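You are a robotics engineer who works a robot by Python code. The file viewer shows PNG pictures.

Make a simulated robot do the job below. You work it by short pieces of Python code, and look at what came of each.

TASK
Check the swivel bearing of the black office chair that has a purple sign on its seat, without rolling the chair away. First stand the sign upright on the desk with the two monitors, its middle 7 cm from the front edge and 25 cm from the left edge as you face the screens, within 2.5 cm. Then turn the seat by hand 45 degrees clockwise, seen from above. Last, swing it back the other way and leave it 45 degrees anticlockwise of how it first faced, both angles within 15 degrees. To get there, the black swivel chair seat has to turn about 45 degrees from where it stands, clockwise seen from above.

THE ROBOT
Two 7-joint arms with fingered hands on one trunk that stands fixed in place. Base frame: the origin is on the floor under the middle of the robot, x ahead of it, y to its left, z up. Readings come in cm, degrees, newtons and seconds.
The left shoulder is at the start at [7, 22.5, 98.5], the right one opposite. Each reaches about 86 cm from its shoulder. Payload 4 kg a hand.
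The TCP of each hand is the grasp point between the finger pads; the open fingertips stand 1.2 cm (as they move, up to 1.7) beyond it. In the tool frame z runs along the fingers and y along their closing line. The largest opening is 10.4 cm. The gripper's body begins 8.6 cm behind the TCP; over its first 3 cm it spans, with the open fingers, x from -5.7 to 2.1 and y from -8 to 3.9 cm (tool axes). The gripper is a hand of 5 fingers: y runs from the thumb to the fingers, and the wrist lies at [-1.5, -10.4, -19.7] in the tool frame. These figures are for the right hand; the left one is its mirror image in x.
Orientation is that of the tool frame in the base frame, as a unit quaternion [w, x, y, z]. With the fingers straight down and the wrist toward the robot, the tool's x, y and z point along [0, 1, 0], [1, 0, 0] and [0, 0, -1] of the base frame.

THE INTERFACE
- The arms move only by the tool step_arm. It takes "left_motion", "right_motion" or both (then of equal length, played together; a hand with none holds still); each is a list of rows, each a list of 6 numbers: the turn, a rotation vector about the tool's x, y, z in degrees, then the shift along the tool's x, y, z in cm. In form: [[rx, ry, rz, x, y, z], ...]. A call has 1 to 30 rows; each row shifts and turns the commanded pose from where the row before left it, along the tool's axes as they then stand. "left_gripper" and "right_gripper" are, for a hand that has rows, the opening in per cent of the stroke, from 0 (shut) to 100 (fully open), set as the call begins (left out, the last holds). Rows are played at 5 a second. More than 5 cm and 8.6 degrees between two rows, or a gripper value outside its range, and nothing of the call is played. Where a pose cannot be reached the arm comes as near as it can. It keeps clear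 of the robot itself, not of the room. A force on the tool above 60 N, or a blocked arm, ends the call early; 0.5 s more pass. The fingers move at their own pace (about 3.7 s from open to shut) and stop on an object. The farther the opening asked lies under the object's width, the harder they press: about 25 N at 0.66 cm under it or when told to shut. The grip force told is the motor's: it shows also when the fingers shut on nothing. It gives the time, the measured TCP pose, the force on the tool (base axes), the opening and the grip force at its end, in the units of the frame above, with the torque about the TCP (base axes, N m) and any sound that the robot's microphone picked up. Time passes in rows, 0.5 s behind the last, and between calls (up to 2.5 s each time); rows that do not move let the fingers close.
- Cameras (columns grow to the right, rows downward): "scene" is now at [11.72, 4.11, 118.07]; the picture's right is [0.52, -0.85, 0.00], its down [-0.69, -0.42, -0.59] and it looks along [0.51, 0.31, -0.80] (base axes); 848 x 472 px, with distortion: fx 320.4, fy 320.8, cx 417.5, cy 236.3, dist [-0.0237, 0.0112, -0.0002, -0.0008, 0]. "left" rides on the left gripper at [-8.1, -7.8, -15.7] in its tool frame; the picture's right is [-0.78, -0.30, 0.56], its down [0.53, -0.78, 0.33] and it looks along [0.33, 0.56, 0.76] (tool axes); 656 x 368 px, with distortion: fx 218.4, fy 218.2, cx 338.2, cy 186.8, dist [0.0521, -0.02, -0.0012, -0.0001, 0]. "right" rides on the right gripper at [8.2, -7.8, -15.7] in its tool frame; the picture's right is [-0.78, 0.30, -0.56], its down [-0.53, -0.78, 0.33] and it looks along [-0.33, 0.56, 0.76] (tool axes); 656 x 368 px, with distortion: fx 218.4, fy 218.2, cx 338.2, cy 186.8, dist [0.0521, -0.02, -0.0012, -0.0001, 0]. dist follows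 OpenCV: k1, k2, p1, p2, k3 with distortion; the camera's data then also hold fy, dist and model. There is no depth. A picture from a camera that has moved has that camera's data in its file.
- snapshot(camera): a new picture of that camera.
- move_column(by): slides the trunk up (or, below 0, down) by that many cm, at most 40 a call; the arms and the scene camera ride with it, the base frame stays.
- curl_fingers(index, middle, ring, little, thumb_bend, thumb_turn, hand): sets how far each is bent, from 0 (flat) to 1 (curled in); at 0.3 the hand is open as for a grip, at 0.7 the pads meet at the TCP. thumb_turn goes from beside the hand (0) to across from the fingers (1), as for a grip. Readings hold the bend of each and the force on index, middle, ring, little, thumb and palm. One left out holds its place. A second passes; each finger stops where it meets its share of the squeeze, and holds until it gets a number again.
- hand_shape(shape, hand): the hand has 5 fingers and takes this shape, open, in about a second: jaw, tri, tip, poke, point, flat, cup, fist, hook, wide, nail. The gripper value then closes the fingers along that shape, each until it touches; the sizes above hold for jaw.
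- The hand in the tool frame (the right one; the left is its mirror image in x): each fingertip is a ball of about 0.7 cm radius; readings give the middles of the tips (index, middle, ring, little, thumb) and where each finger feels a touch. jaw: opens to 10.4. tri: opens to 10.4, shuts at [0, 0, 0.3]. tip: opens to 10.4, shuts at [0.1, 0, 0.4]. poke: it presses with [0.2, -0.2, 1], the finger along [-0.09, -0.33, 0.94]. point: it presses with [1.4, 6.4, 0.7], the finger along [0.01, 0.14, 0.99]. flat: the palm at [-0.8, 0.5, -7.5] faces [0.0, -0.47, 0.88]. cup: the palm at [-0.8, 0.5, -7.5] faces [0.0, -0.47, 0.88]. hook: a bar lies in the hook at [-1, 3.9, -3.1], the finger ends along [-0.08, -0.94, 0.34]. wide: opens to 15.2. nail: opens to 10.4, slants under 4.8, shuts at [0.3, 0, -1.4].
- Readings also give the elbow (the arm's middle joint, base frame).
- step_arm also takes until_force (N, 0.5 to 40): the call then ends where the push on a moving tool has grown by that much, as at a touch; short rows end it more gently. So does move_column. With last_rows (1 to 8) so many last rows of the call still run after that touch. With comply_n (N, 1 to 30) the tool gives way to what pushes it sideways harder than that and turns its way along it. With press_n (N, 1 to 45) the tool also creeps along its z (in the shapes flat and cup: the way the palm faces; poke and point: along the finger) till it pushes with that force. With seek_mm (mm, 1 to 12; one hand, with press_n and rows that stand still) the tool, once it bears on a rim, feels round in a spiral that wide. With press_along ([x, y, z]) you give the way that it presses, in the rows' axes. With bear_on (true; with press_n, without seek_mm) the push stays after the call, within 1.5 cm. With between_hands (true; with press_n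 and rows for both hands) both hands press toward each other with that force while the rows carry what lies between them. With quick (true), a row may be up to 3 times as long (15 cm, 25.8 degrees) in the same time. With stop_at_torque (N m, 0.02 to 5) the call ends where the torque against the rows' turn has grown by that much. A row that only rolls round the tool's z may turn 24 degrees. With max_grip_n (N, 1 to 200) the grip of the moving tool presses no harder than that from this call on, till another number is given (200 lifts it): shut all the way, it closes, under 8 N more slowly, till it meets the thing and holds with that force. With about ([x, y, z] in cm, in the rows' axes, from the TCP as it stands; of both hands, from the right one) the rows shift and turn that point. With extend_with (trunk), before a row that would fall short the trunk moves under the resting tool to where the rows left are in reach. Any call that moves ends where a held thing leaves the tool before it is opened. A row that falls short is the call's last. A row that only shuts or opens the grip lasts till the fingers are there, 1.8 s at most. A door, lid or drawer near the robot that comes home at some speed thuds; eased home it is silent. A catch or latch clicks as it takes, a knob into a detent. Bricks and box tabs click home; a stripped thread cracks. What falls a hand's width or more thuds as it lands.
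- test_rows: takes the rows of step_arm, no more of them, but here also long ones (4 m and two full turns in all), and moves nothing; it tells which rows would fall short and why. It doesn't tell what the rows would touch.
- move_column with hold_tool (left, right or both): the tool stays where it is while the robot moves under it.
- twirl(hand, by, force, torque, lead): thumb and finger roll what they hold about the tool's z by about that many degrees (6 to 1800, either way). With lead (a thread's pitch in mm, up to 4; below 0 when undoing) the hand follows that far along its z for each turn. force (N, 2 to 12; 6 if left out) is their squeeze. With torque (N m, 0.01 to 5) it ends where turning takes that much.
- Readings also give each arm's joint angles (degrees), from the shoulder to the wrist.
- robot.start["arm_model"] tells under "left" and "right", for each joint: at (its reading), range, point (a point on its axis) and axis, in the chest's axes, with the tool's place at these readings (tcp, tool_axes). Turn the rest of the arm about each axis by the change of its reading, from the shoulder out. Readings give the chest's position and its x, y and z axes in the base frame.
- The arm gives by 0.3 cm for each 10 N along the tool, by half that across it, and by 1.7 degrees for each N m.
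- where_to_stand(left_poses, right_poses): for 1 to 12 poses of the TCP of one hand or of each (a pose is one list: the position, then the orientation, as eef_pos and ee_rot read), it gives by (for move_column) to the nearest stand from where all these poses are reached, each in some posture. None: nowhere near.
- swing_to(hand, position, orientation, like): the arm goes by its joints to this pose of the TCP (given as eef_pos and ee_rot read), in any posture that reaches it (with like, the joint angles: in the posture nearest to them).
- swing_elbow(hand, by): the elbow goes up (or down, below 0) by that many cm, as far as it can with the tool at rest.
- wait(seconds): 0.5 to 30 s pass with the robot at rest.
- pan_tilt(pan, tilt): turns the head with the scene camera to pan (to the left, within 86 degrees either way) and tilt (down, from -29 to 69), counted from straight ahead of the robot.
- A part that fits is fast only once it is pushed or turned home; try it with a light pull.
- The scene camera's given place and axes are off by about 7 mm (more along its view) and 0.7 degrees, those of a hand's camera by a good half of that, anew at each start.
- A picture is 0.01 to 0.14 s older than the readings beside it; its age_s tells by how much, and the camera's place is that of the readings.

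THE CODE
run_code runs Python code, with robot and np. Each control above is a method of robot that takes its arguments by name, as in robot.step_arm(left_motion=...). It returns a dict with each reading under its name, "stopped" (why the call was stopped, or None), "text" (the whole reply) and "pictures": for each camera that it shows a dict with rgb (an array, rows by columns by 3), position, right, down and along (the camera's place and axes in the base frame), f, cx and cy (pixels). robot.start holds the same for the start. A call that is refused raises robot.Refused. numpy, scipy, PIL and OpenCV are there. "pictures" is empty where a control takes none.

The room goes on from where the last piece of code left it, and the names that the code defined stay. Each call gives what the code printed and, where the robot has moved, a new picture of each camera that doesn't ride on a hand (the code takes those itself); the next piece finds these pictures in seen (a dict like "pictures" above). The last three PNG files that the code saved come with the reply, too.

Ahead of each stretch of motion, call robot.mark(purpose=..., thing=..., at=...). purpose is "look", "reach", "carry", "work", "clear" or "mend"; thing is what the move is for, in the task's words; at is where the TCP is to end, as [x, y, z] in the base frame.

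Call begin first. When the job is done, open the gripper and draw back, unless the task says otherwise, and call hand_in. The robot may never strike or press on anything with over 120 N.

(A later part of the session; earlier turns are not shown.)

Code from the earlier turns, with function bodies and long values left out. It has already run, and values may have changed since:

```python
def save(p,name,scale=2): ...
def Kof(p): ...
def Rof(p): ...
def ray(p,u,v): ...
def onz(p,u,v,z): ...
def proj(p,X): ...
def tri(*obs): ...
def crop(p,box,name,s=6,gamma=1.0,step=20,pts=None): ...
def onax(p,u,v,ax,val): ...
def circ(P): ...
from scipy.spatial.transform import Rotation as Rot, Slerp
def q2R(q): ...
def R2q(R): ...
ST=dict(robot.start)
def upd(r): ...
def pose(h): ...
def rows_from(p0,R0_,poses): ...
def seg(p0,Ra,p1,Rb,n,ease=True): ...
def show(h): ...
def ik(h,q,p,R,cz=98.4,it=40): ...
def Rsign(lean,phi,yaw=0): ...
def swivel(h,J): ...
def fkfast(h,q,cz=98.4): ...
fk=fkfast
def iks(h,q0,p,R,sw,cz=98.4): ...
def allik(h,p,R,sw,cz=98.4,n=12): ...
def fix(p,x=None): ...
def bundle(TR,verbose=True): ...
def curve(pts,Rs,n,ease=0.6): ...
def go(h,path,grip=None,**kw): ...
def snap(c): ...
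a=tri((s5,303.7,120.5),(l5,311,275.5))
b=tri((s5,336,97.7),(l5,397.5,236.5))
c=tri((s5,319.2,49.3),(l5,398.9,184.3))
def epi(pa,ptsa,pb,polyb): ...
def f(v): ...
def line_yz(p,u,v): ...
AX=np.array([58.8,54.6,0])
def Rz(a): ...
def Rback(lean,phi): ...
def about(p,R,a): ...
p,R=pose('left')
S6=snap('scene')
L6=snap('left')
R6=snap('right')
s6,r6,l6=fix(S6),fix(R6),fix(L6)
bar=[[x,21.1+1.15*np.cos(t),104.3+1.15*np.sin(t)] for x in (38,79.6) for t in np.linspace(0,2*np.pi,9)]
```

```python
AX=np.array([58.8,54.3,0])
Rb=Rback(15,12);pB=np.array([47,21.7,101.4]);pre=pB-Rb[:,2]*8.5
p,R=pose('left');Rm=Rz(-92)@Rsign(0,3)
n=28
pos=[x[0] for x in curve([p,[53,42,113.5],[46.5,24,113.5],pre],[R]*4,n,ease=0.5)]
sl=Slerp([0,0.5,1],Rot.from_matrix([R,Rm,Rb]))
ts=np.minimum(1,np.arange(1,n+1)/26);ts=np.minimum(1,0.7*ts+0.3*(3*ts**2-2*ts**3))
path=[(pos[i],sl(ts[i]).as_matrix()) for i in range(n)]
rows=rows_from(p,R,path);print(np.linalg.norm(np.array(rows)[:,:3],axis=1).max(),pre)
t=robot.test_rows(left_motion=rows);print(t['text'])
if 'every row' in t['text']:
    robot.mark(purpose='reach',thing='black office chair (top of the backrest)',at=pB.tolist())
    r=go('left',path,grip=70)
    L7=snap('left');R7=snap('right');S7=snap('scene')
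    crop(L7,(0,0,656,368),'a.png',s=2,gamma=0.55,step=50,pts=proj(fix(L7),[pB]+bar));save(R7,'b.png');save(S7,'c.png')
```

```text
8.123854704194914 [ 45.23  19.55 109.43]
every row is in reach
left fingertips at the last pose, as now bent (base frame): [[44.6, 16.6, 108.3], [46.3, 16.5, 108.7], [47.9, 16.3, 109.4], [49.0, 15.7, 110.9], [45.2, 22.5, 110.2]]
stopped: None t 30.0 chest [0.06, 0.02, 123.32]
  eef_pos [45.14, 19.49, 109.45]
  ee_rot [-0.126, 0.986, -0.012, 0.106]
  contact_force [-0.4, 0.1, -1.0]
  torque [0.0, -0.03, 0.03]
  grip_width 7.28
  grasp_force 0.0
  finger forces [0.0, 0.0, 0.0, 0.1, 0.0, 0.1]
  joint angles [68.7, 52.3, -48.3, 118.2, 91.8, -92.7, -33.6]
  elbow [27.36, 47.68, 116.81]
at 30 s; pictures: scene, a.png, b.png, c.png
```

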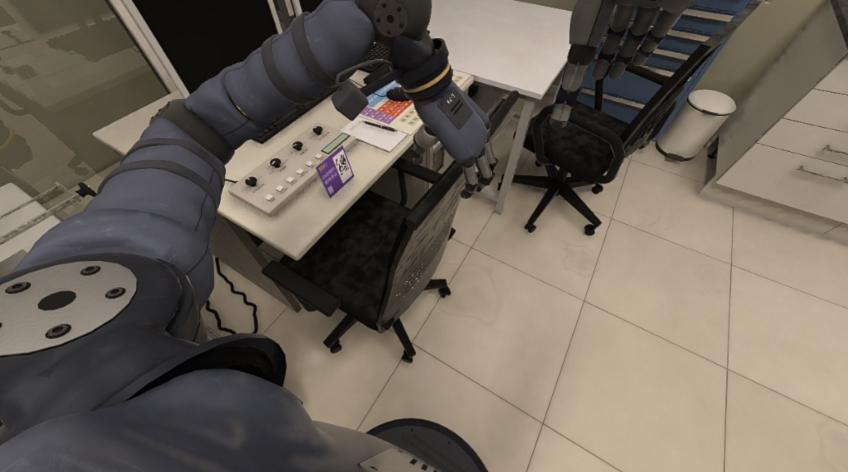

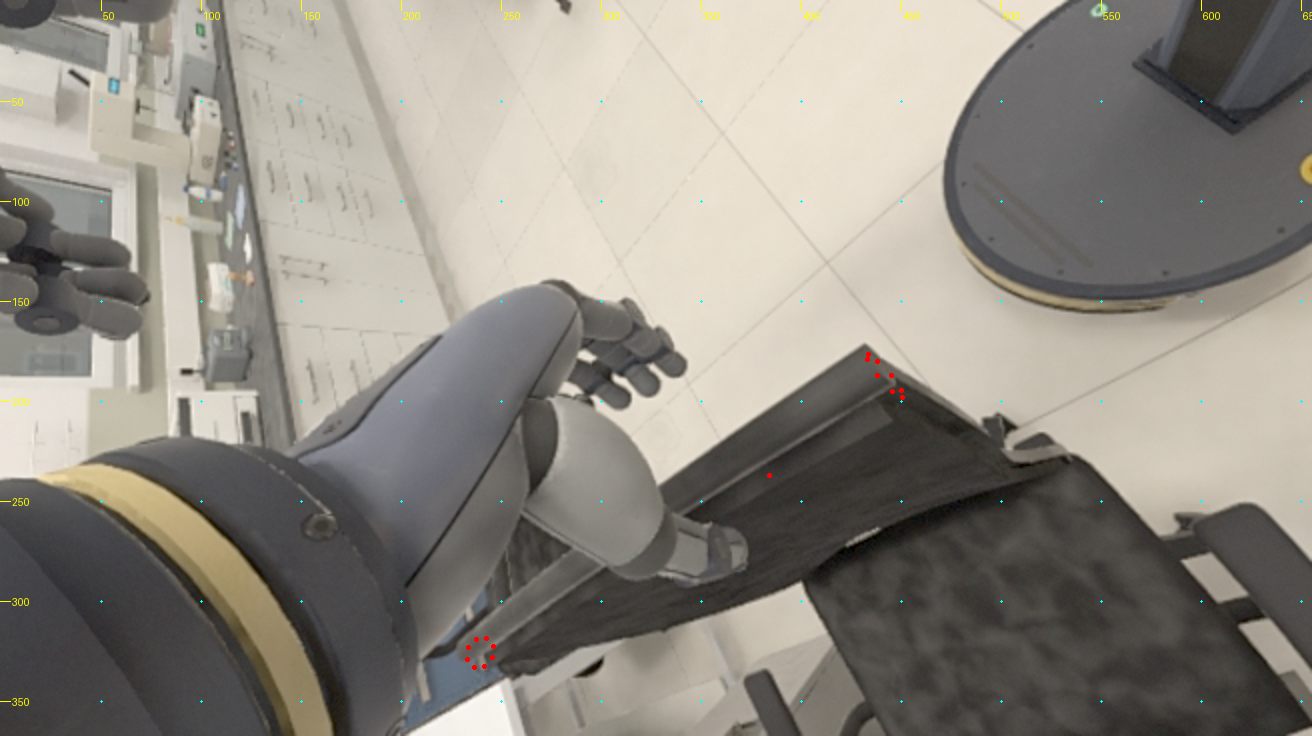

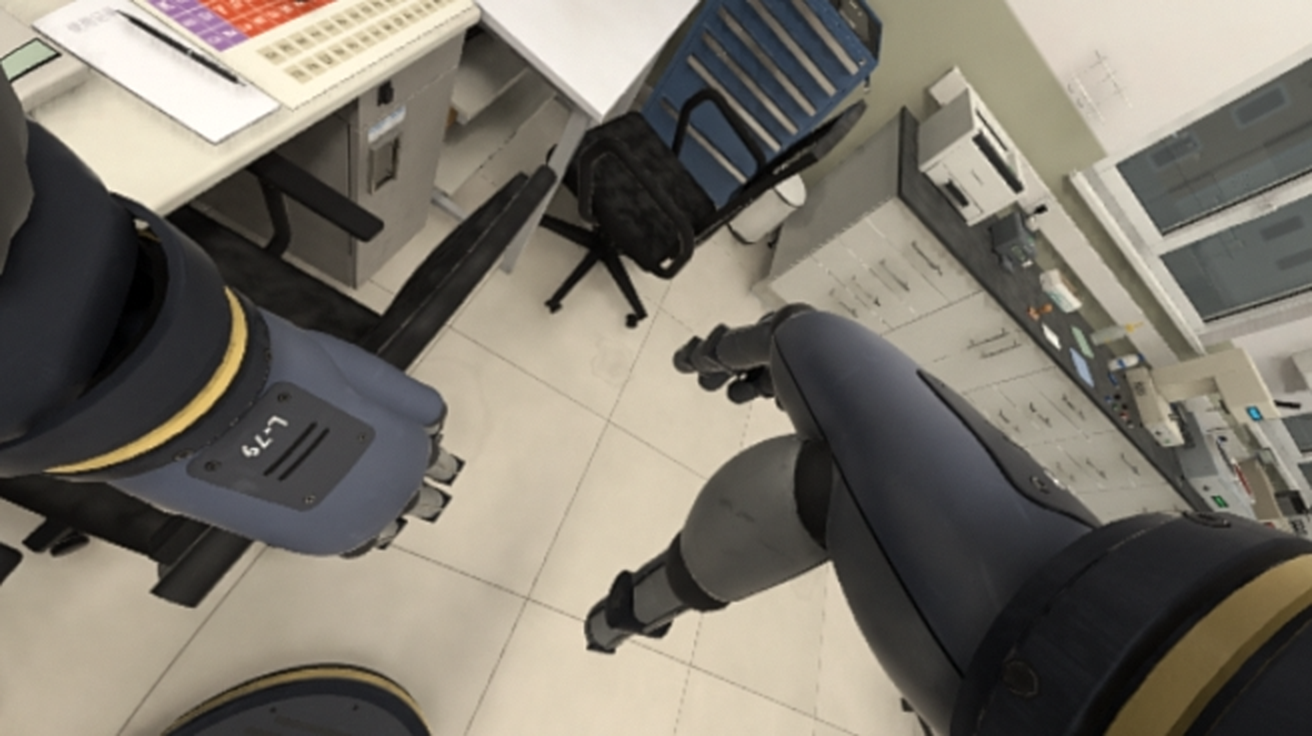

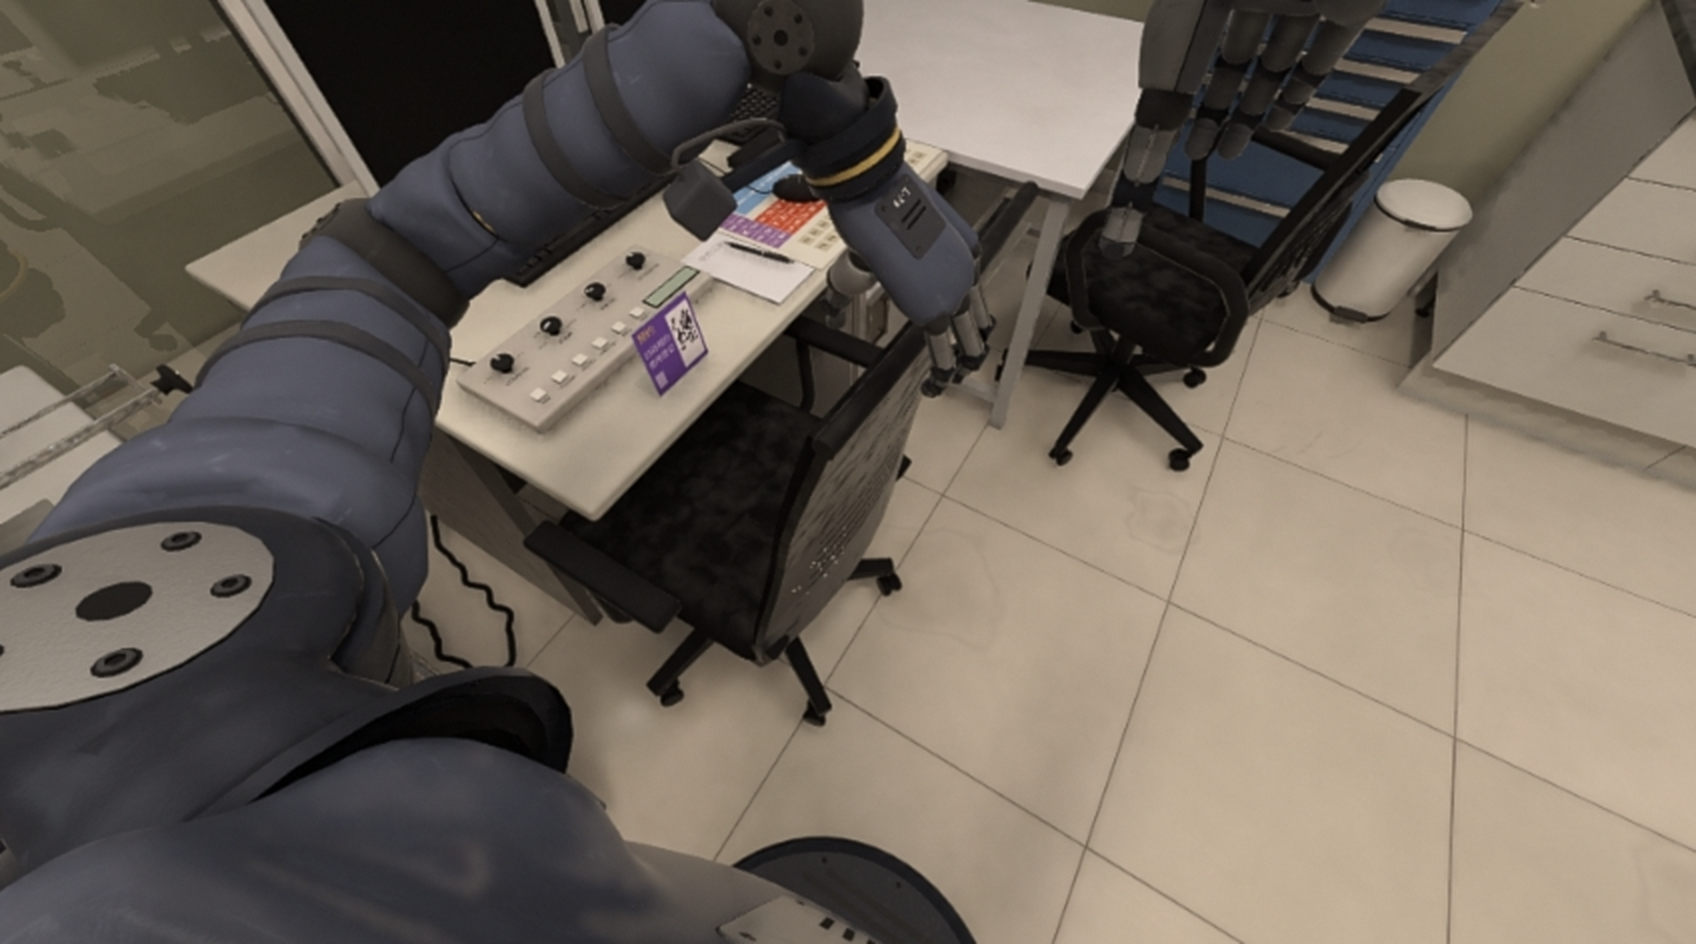

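```python
pB=np.array([47,21.4,101.4]);p,R=pose('left')
robot.mark(purpose='reach',thing='black office chair (top of the backrest)',at=pB.tolist())
r=go('left',seg(p,R,pB,Rb,7),grip=52)
if not r['stopped'] and np.linalg.norm(ST['left_contact_force'])<3:
    r=upd(robot.step_arm(left_motion=[[0]*6]*2,left_gripper=0,max_grip_n=25));show('left');print(r['text'])
L8=snap('left');S8=snap('scene')
crop(L8,(0,0,656,368),'a.png',s=2,gamma=0.55,step=50);crop(S8,(250,70,540,370),'b.png',s=4,gamma=0.55,step=20,pts=proj(fix(S8),bar))
pg,Rgb=pose('left')
path=[about(pg,Rgb,a) for a in np.linspace(0,-45,10)[1:]]+[about(pg,Rgb,a) for a in np.linspace(-45,45,19)[1:]]
print(robot.test_rows(left_motion=rows_from(pg,Rgb,path))['text'])
```

```text
stopped: None t 31.9 chest [-0.09, -0.05, 123.47]
  eef_pos [46.81, 21.49, 101.66]
  ee_rot [-0.129, 0.986, -0.017, 0.103]
  contact_force [-0.5, 0.2, 0.0]
  torque [0.0, 0.0, 0.0]
  grip_width 5.34
  grasp_force 0.1
  finger forces [0.1, 0.1, 0.1, 0.0, 0.0, 0.0]
  joint angles [59.4, 55.7, -52.2, 115.7, 85.4, -83.8, -42.3]
  elbow [24.68, 48.73, 114.73]
stopped: None t 34.1 chest [-0.1, -0.06, 123.47]
  eef_pos [46.78, 21.47, 101.69]
  ee_rot [-0.129, 0.986, -0.019, 0.102]
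  contact_force [-0.3, -0.4, -0.2]
  torque [0.06, 0.07, -0.23]
  grip_width 2.04
  grasp_force 25.2
  finger forces [11.8, 6.9, 4.1, 1.3, 24.0, 0.0]
  joint angles [59.5, 55.7, -52.2, 115.6, 85.5, -83.9, -42.6]
  elbow [24.83, 48.5, 114.32]
time_s: 34.1
left_eef_pos: [46.78, 21.47, 101.69]
left_ee_rot: [-0.129, 0.986, -0.019, 0.102]
left_contact_force: [-0.3, -0.4, -0.2]
left_mean force: [-0.16, -0.2, 0.11]
left_torque: [0.06, 0.07, -0.23]
left_grip_width: 2.04
left_grasp_force: 25.2
left_shape: jaw
left_bend: [0.63, 0.62, 0.62, 0.64, 0.59, 1.0]
left_finger forces: [11.8, 6.9, 4.1, 1.3, 24.0, 0.0]
left_fingertips: [[-0.56, 1.71, 0.44], [1.17, 1.72, 0.36], [2.74, 1.72, 0.03], [4.26, 1.63, -1.21], [-0.07, -2.05, 0.25]]
left_touch: [[-0.51, 1.18, 0.49], [1.03, 1.28, 0.39], [2.71, 1.3, 0.0], [4.2, 1.23, -1.24], [-0.02, -1.59, 0.28]]
left_joint angles: [59.5, 55.7, -52.2, 115.6, 85.5, -83.9, -42.6]
left_elbow: [24.83, 48.5, 114.32]
right_eef_pos: [48.23, 6.38, 125.06]
right_ee_rot: [0.0, 0.708, 0.707, 0.001]
right_contact_force: [-0.6, 0.6, 0.3]
right_mean force: [0.13, 0.04, 0.04]
right_torque: [0.03, -0.02, -0.02]
right_grip_width: 10.38
right_grasp_force: 0.2
right_shape: jaw
right_bend: [0.3, 0.3, 0.3, 0.3, 0.3, 0.97]
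right_finger forces: [0.1, 0.0, 0.1, 0.0, 0.0, 0.1]
right_fingertips: [[0.54, 5.82, 0.28], [-1.04, 5.91, 0.37], [-2.82, 5.88, -0.03], [-4.26, 5.75, -1.93], [-0.07, -5.93, 0.12]]
right_joint angles: [117.2, 8.9, -81.6, 94.7, -99.2, 97.6, -95.4]
right_elbow: [35.98, -25.76, 138.85]
left joints allow a turn about the tool's z of: [160.0, -110.0]
trunk travel left (down, up): [-72.9, 21.1]
chest position: [-0.1, -0.06, 123.47]
chest axes: [[1.0, 0.0, -0.0001], [0.0, 1.0, 0.0], [0.0001, 0.0, 1.0]]
head pan, tilt: [31.4, 53.5]
every row is in reach
left fingertips at the last pose, as now bent (base frame): [[74.4, 21.3, 100.8], [75.6, 22.4, 101.1], [76.8, 23.3, 101.8], [77.9, 23.9, 103.2], [72.2, 24.2, 101.9]]
at 34 s; pictures: scene, a.png, b.png
```

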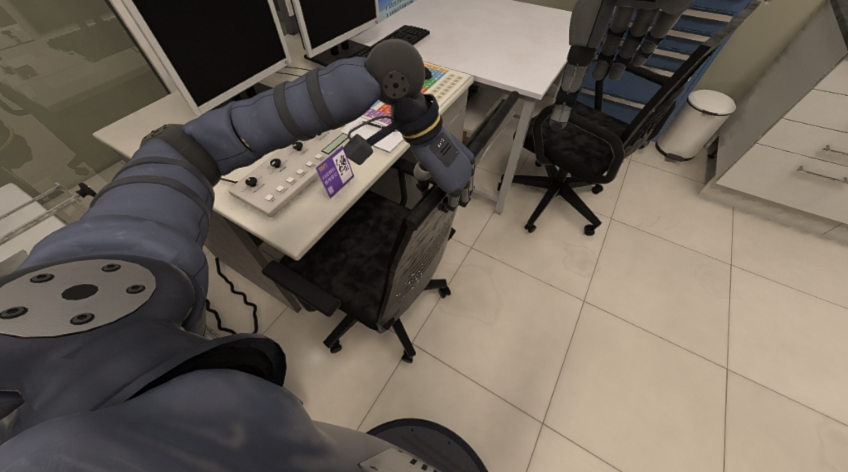

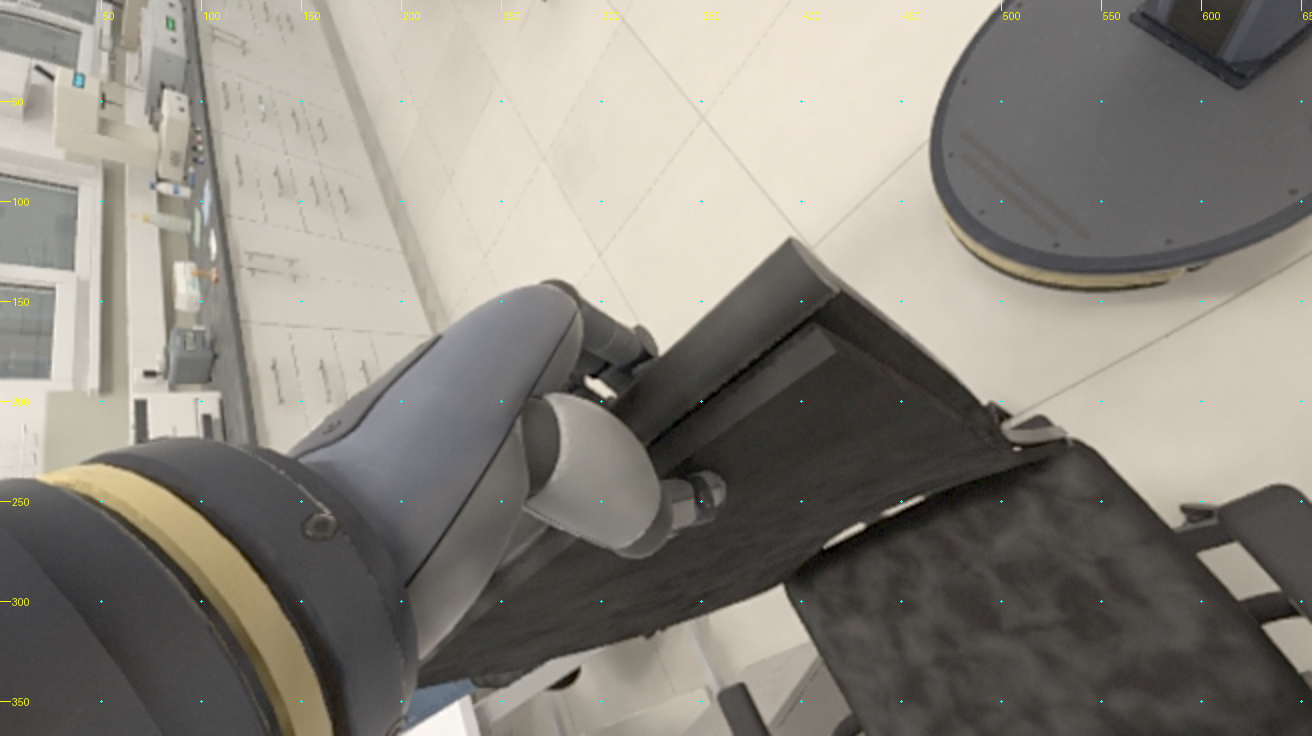

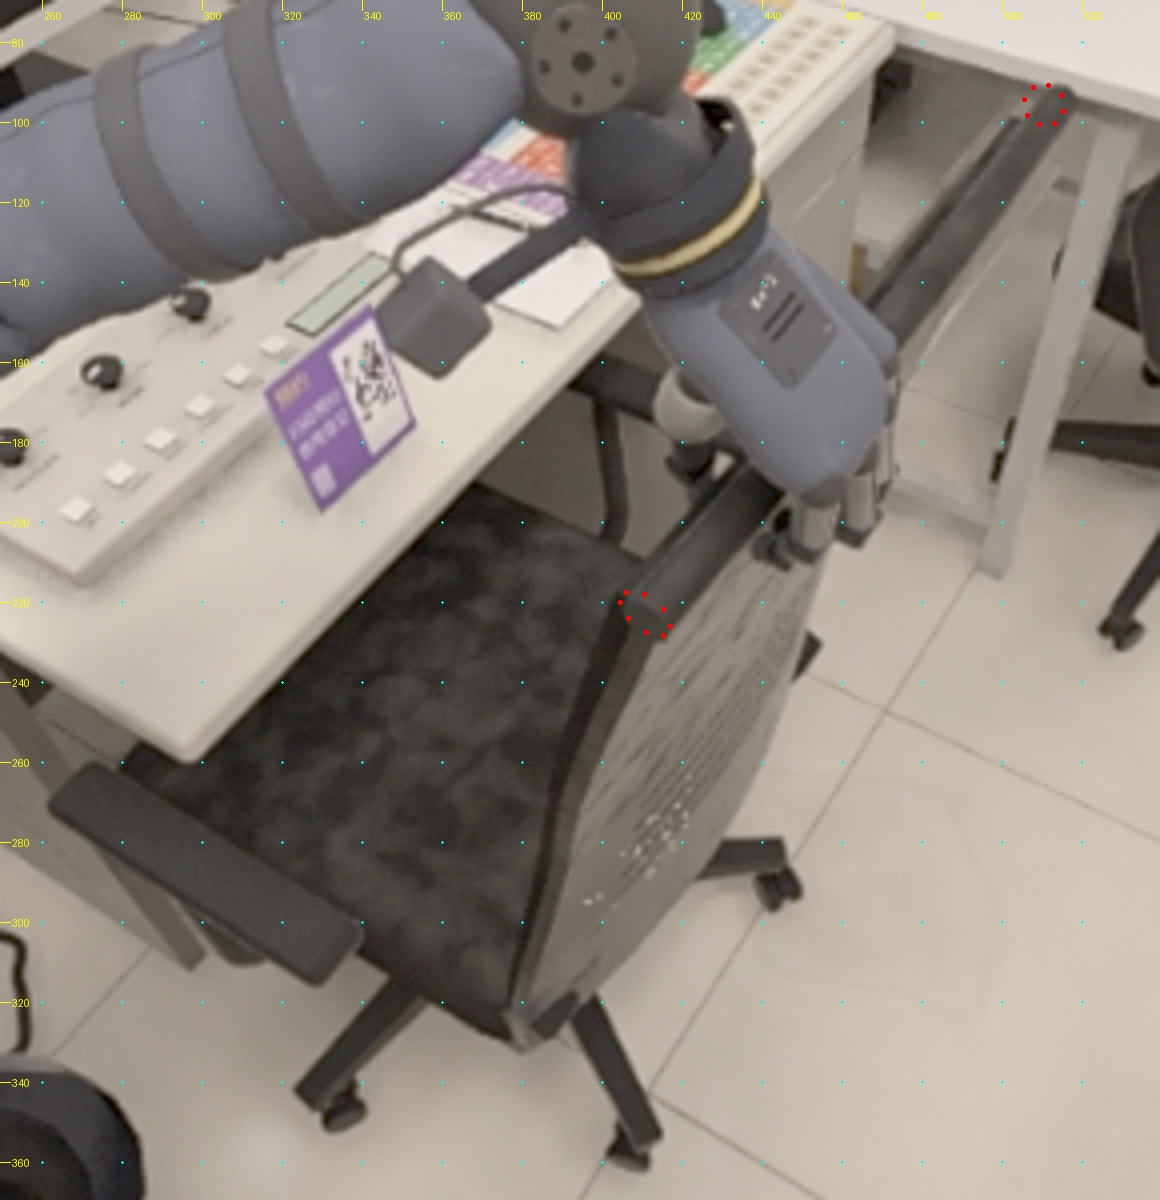

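```python
def arc(a0,a1,n,ease=0.6):
    t=np.arange(1,n+1)/n;t=(1-ease)*t+ease*(3*t*t-2*t**3);return [about(pg,Rgb,a0+(a1-a0)*x) for x in t]
CH=np.array([[37.8,20.9,105.3],[79.7,20.6,105.3],[27.9,41.4,63.5],[32.2,41.2,63.7],[89.5,40.9,63.4],list(onz(s6,261.5,271,63.5)),list(onz(s6,272,260,63.5))])
LEG=np.array([[58.81+31.25*np.cos(np.radians(168.55+72*i)),54.32+31.25*np.sin(np.radians(168.55+72*i)),9.36] for i in range(5)])
def check(a,box=(170,40,560,400)):
    S=snap('scene');Rr=snap('right');Ll=snap('left');pts=np.r_[(CH-AX)@Rz(a).T+AX,LEG]
    crop(S,box,'a.png',s=4,gamma=0.55,step=20,pts=proj(fix(S),pts))
    crop(Rr,(0,0,340,368),'b.png',s=3,gamma=0.55,step=20,pts=proj(fix(Rr),pts))
    crop(Ll,(0,0,656,368),'c.png',s=2,gamma=0.55,step=50)
    return S,Rr,Ll
robot.mark(purpose='work',thing='chair seat, 45 degrees clockwise',at=about(pg,Rgb,-45)[0].tolist())
r=go('left',arc(0,-15,12),until_force=15)
S9,R9,L9=check(-15)
```

```text
stopped: None t 38.3 chest [-0.1, -0.1, 123.47]
  eef_pos [38.78, 25.64, 101.72]
  ee_rot [-0.119, 0.975, -0.145, 0.119]
  contact_force [0.4, -1.1, 2.9]
  torque [0.04, 0.04, -0.21]
  grip_width 2.0
  grasp_force 25.1
  finger forces [12.3, 7.3, 4.1, 1.3, 24.8, 0.0]
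  joint angles [52.3, 72.1, -47.7, 128.0, 96.9, -80.5, -59.3]
  elbow [16.83, 53.26, 117.42]
at 38 s; pictures: scene, a.png, b.png, c.png
```

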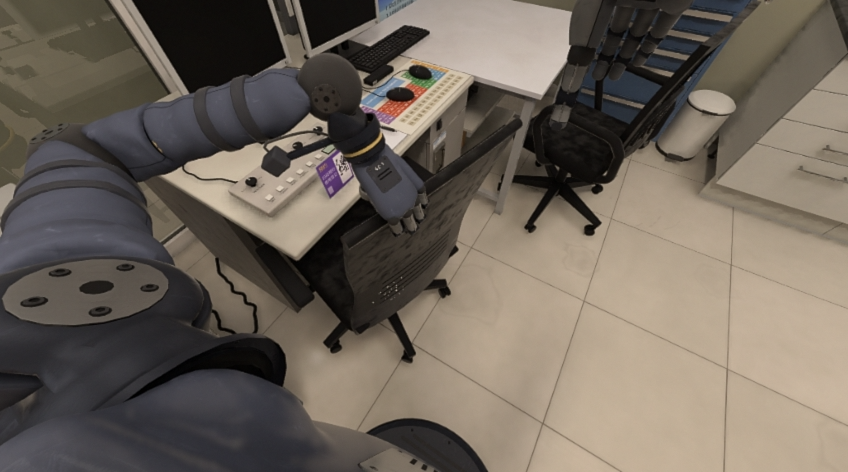

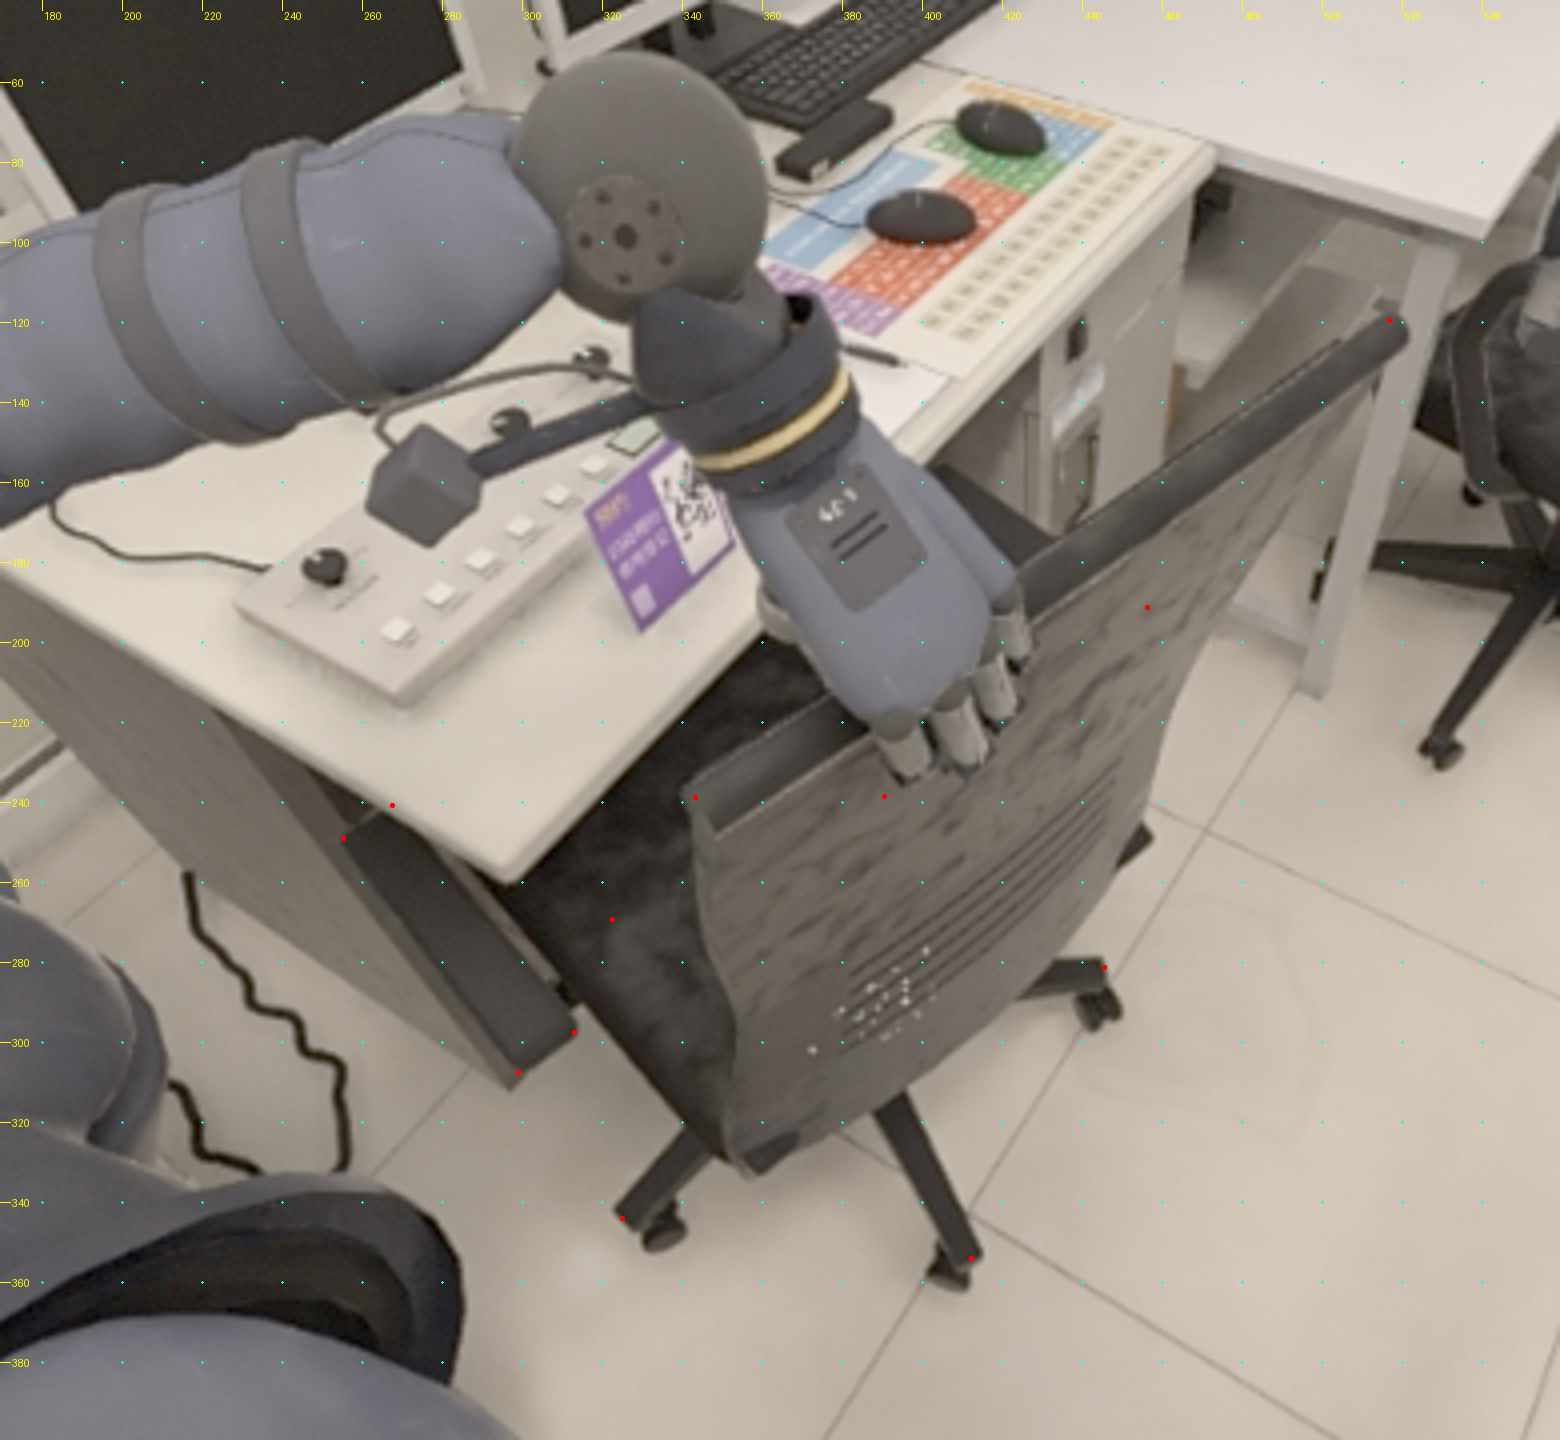

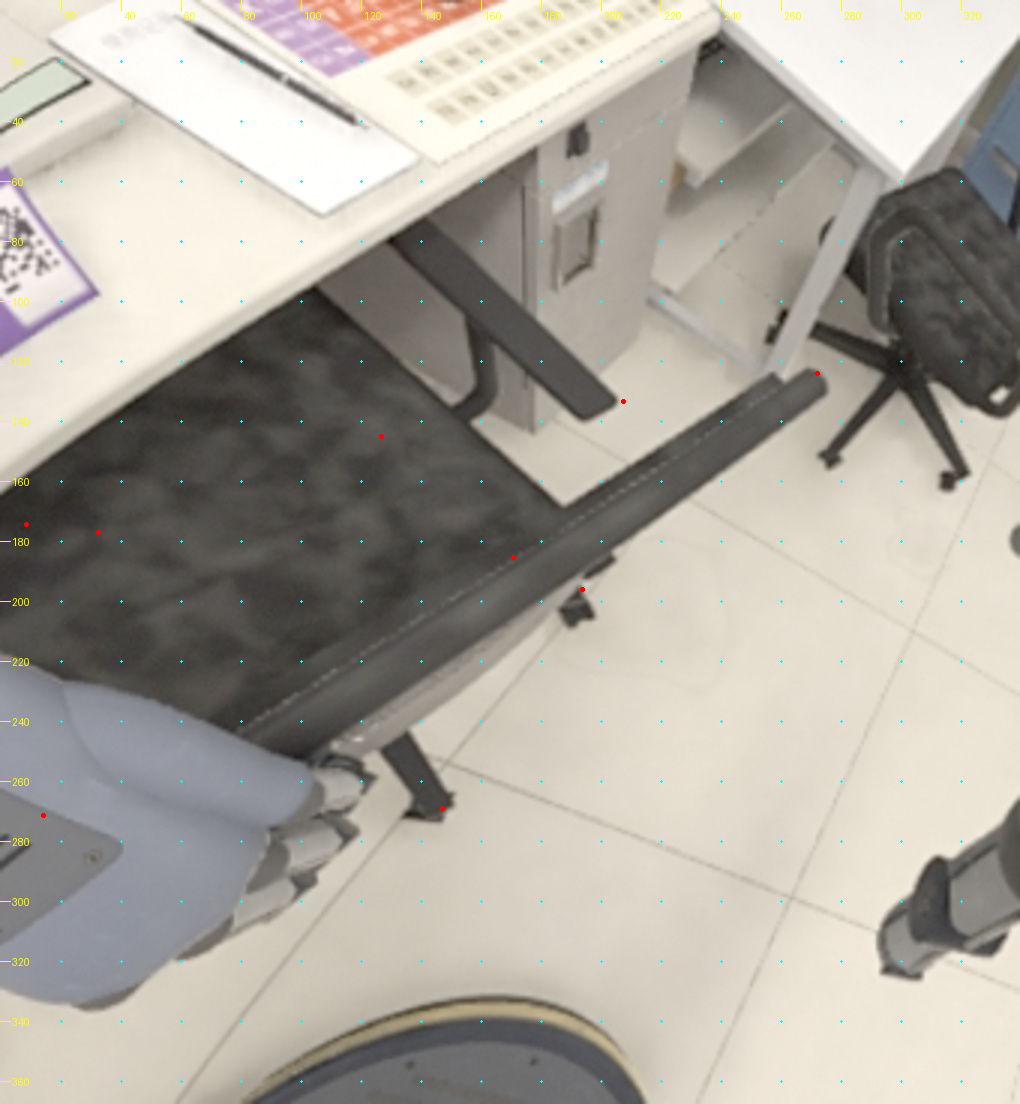

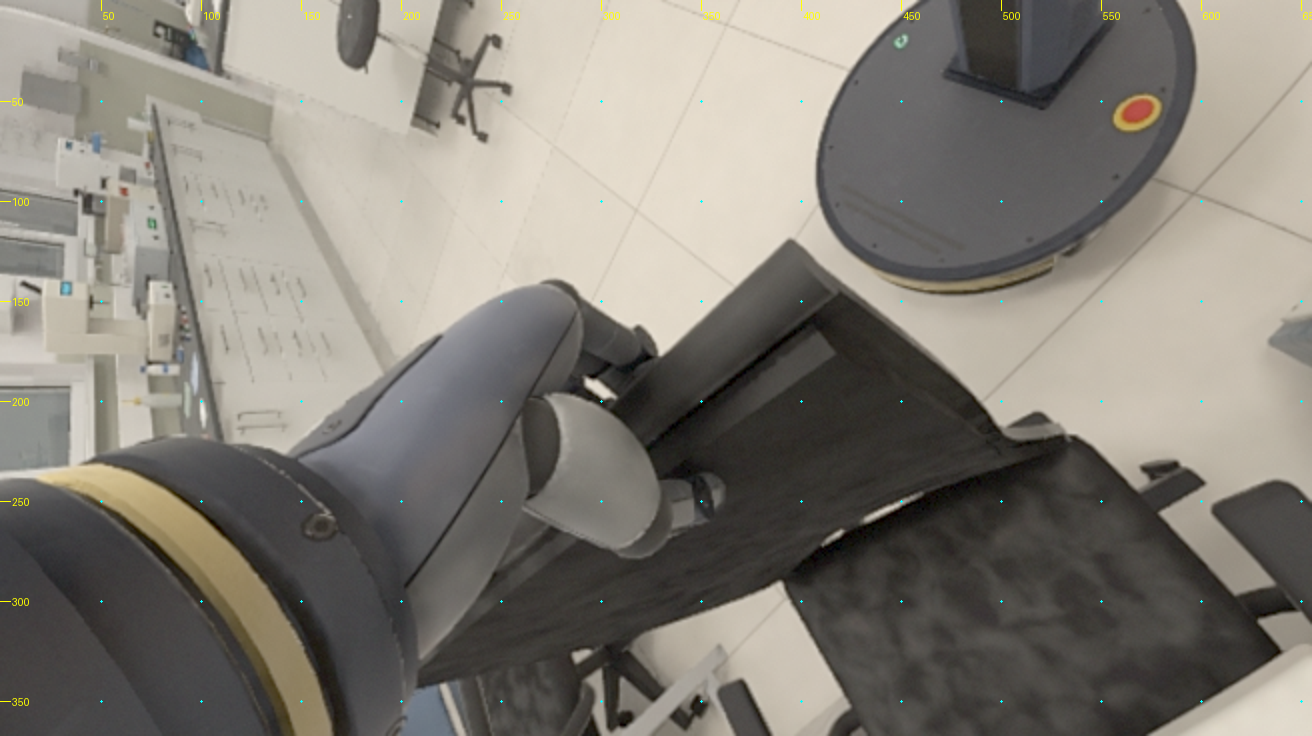

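```python
kn=tri((l6,108,181),(fix(S7),85,190));print('instrument knob',kn)
if np.linalg.norm(kn[0]-[1,54,130])>30:
    r=go('left',arc(-15,-45,20,ease=0.4),until_force=12)
    S10,R10,L10=check(-45,(130,40,540,400))
```

```text
instrument knob (array([16.77, 95.14, 92.14]), [0.05, 0.05])
stopped: None t 46.0 chest [-0.04, -0.11, 123.54]
  eef_pos [27.25, 39.58, 101.75]
  ee_rot [-0.081, 0.904, -0.394, 0.147]
  contact_force [1.4, -0.7, 8.9]
  torque [0.05, -0.14, -0.17]
  grip_width 1.97
  grasp_force 25.1
  finger forces [11.7, 6.3, 3.3, 2.6, 27.1, 0.0]
  joint angles [45.9, 111.3, -56.6, 128.8, 121.5, -75.9, -126.5]
  elbow [0.18, 54.18, 131.52]
at 46 s; pictures: scene, a.png, b.png, c.png
```

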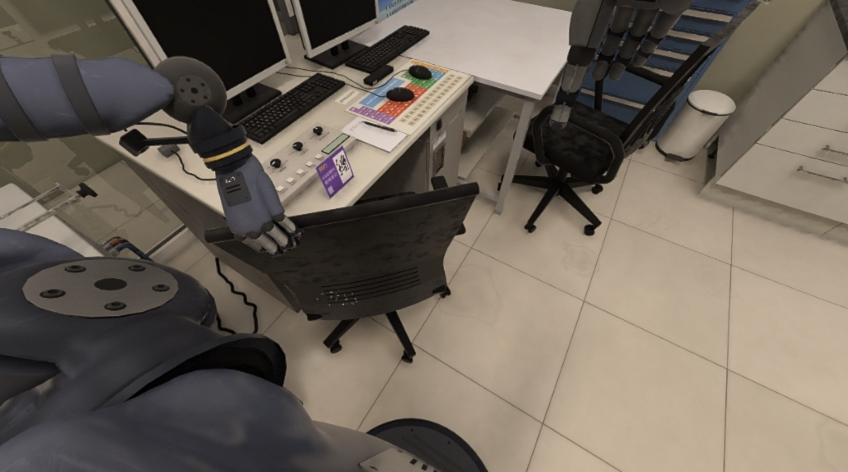

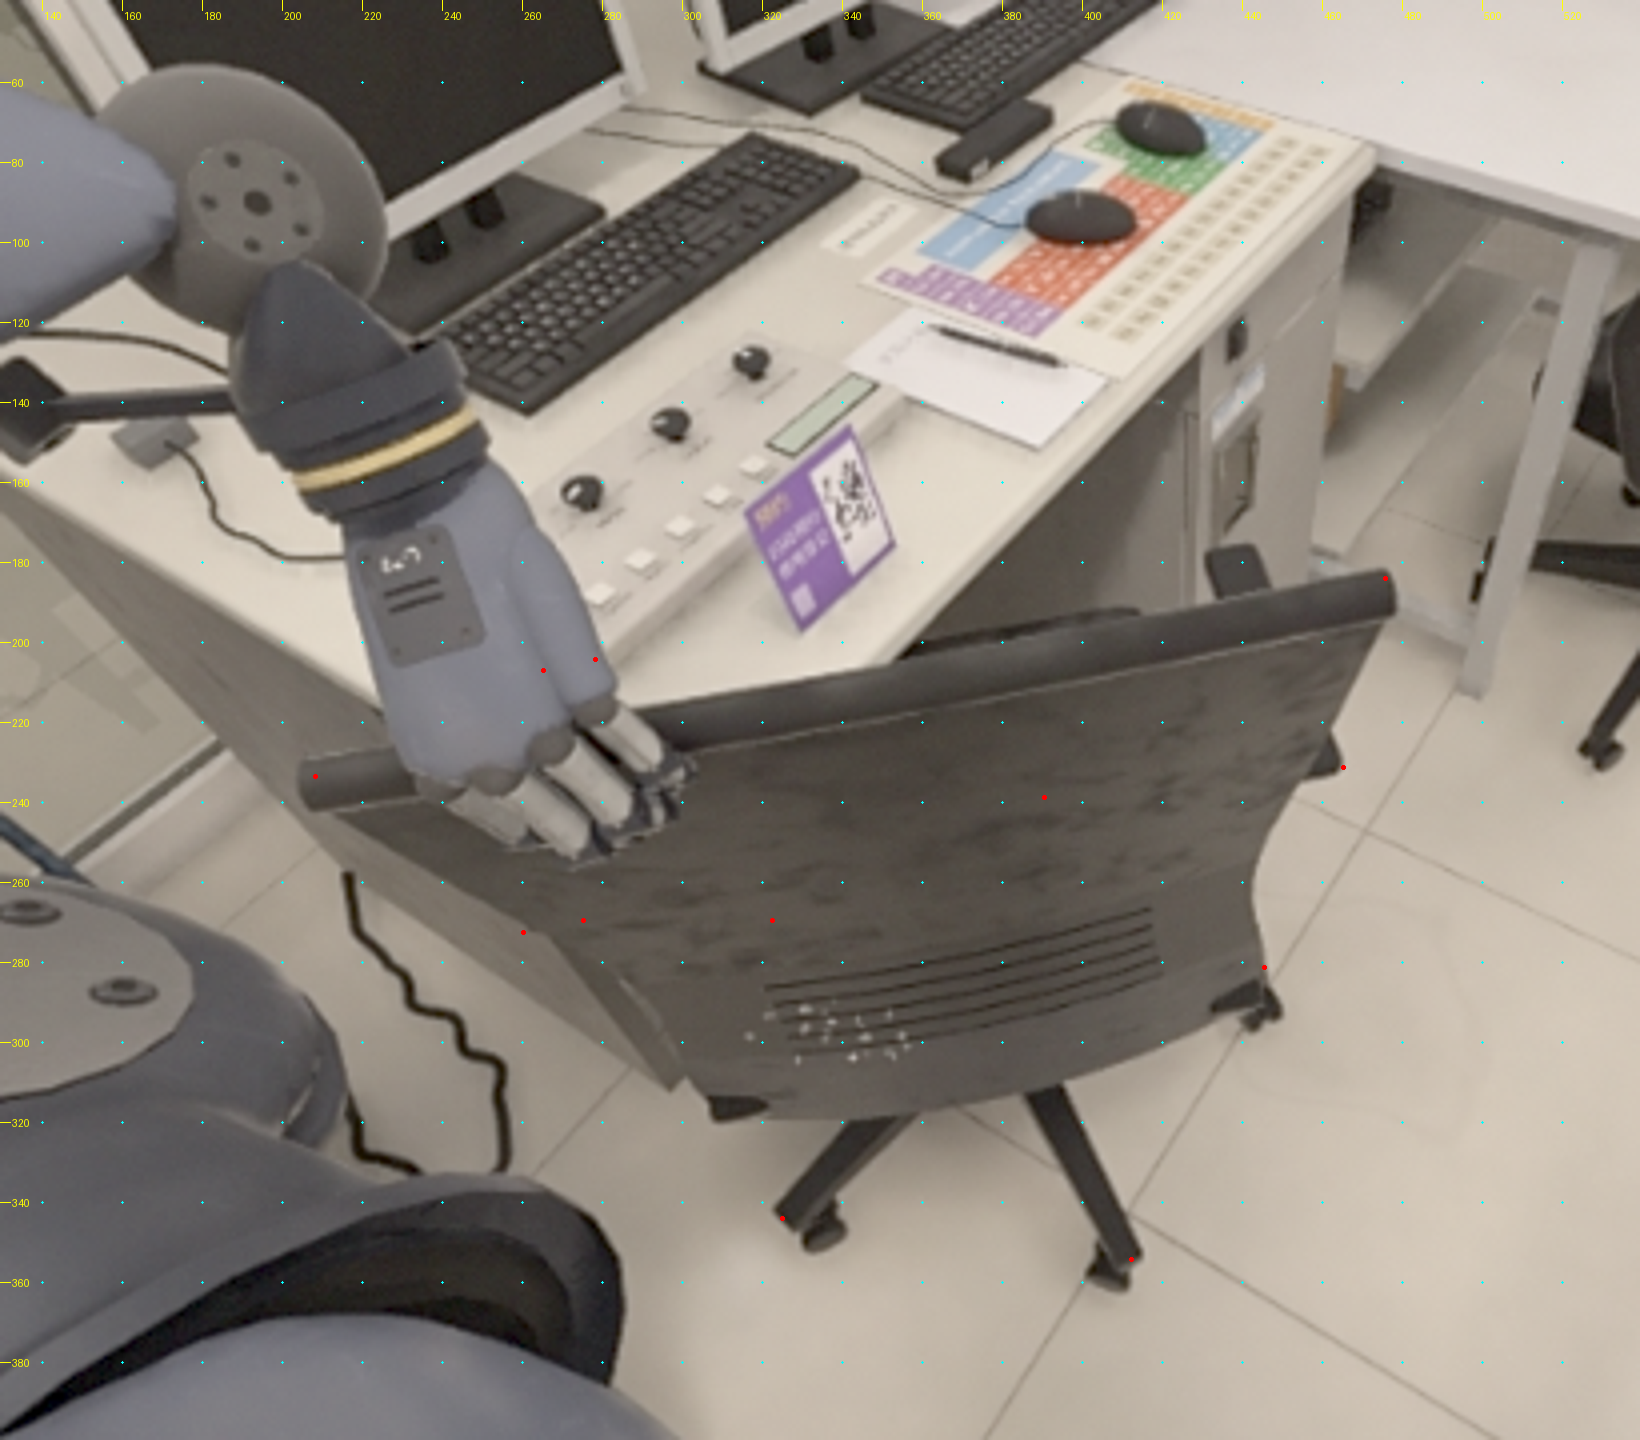

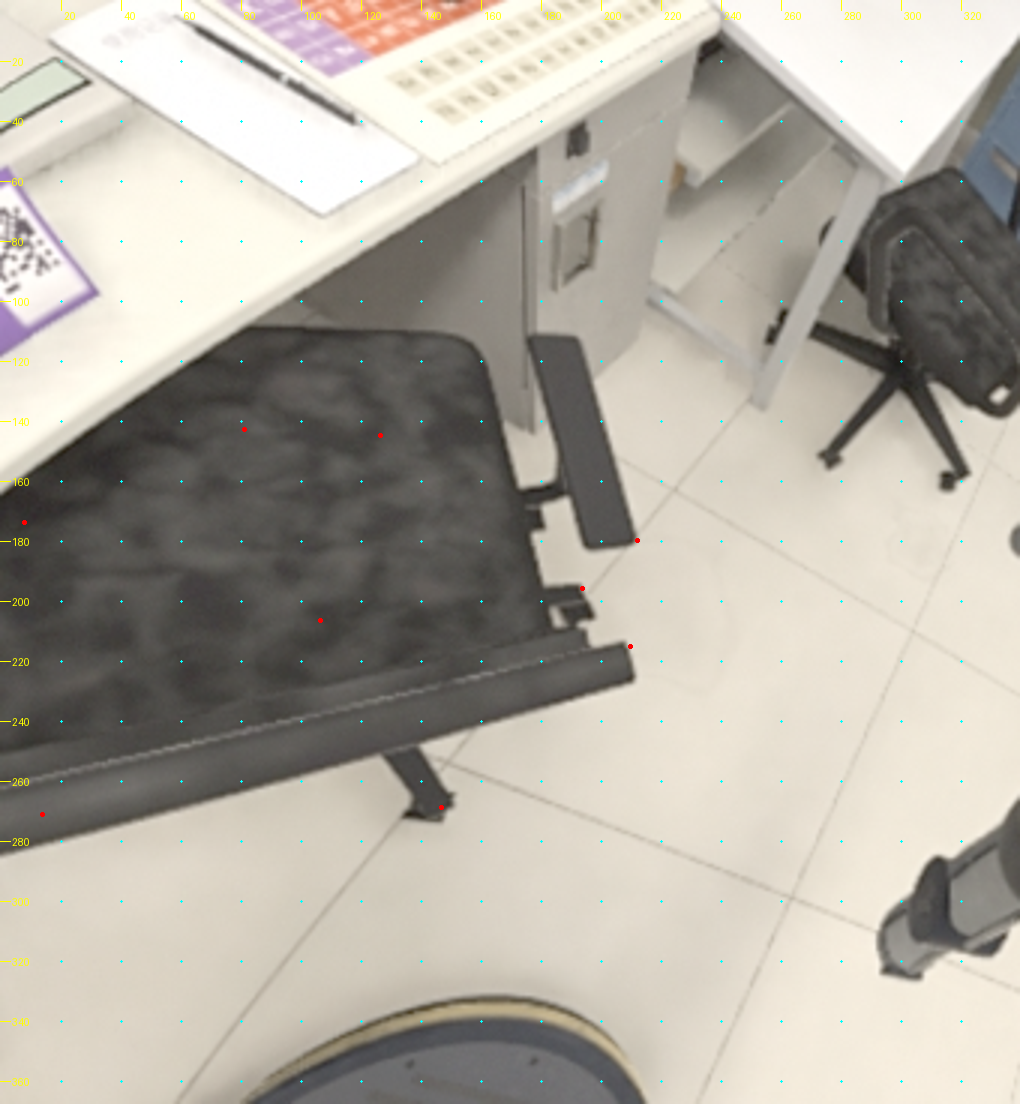

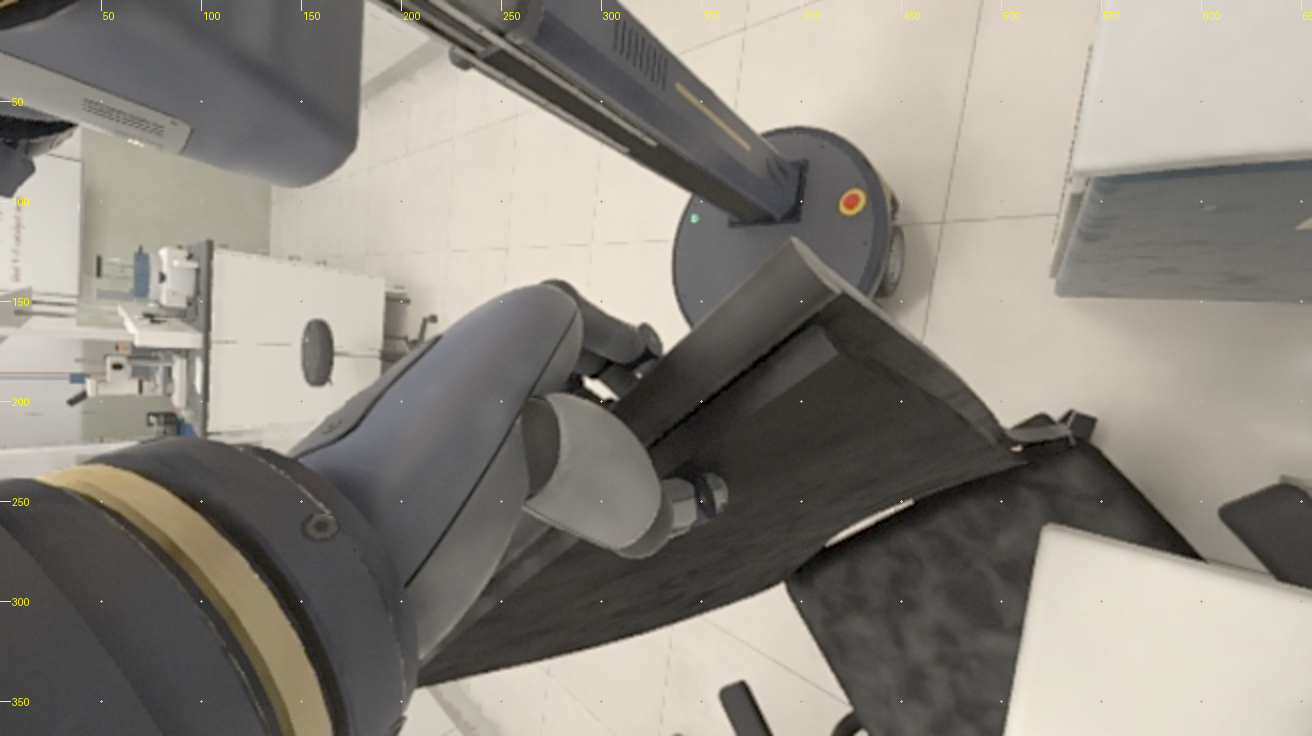

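```python
p45,R45=about(pg,Rgb,-45)
path=arc(-45,41,30,ease=0.8)
path=[(q+[0,0,0.15*min(1,(i+1)/5)],Q) for i,(q,Q) in enumerate(path)]
rows=rows_from(p45,R45,path)
t=robot.test_rows(left_motion=rows);print(t['text'])
if 'every row' in t['text']:
    robot.mark(purpose='work',thing='chair seat, back to 45 degrees anticlockwise',at=path[-1][0].tolist())
    r=upd(robot.step_arm(left_motion=rows));show('left');print([l for l in r['text'].split('\n') if 'sound' in l or 'heard' in l])
    S11,R11,L11=check(41,(230,20,620,400))
```

```text
every row is in reach
left fingertips at the last pose, as now bent (base frame): [[71.7, 20.1, 100.8], [73.2, 21.2, 101.1], [74.5, 22.1, 101.9], [75.6, 22.6, 103.3], [69.9, 23.4, 102.0]]
stopped: None t 52.6 chest [0.02, -0.02, 123.53]
  eef_pos [71.45, 21.67, 101.77]
  ee_rot [-0.153, 0.931, 0.327, 0.048]
  contact_force [0.2, -1.7, 0.0]
  torque [0.07, 0.07, -0.22]
  grip_width 1.84
  grasp_force 25.1
  finger forces [12.1, 6.9, 3.9, 2.3, 23.3, 0.0]
  joint angles [75.9, 22.5, -55.2, 51.9, 63.5, -79.5, -33.1]
  elbow [37.55, 33.46, 117.04]
[]
at 53 s; pictures: scene, a.png, b.png, c.png
```

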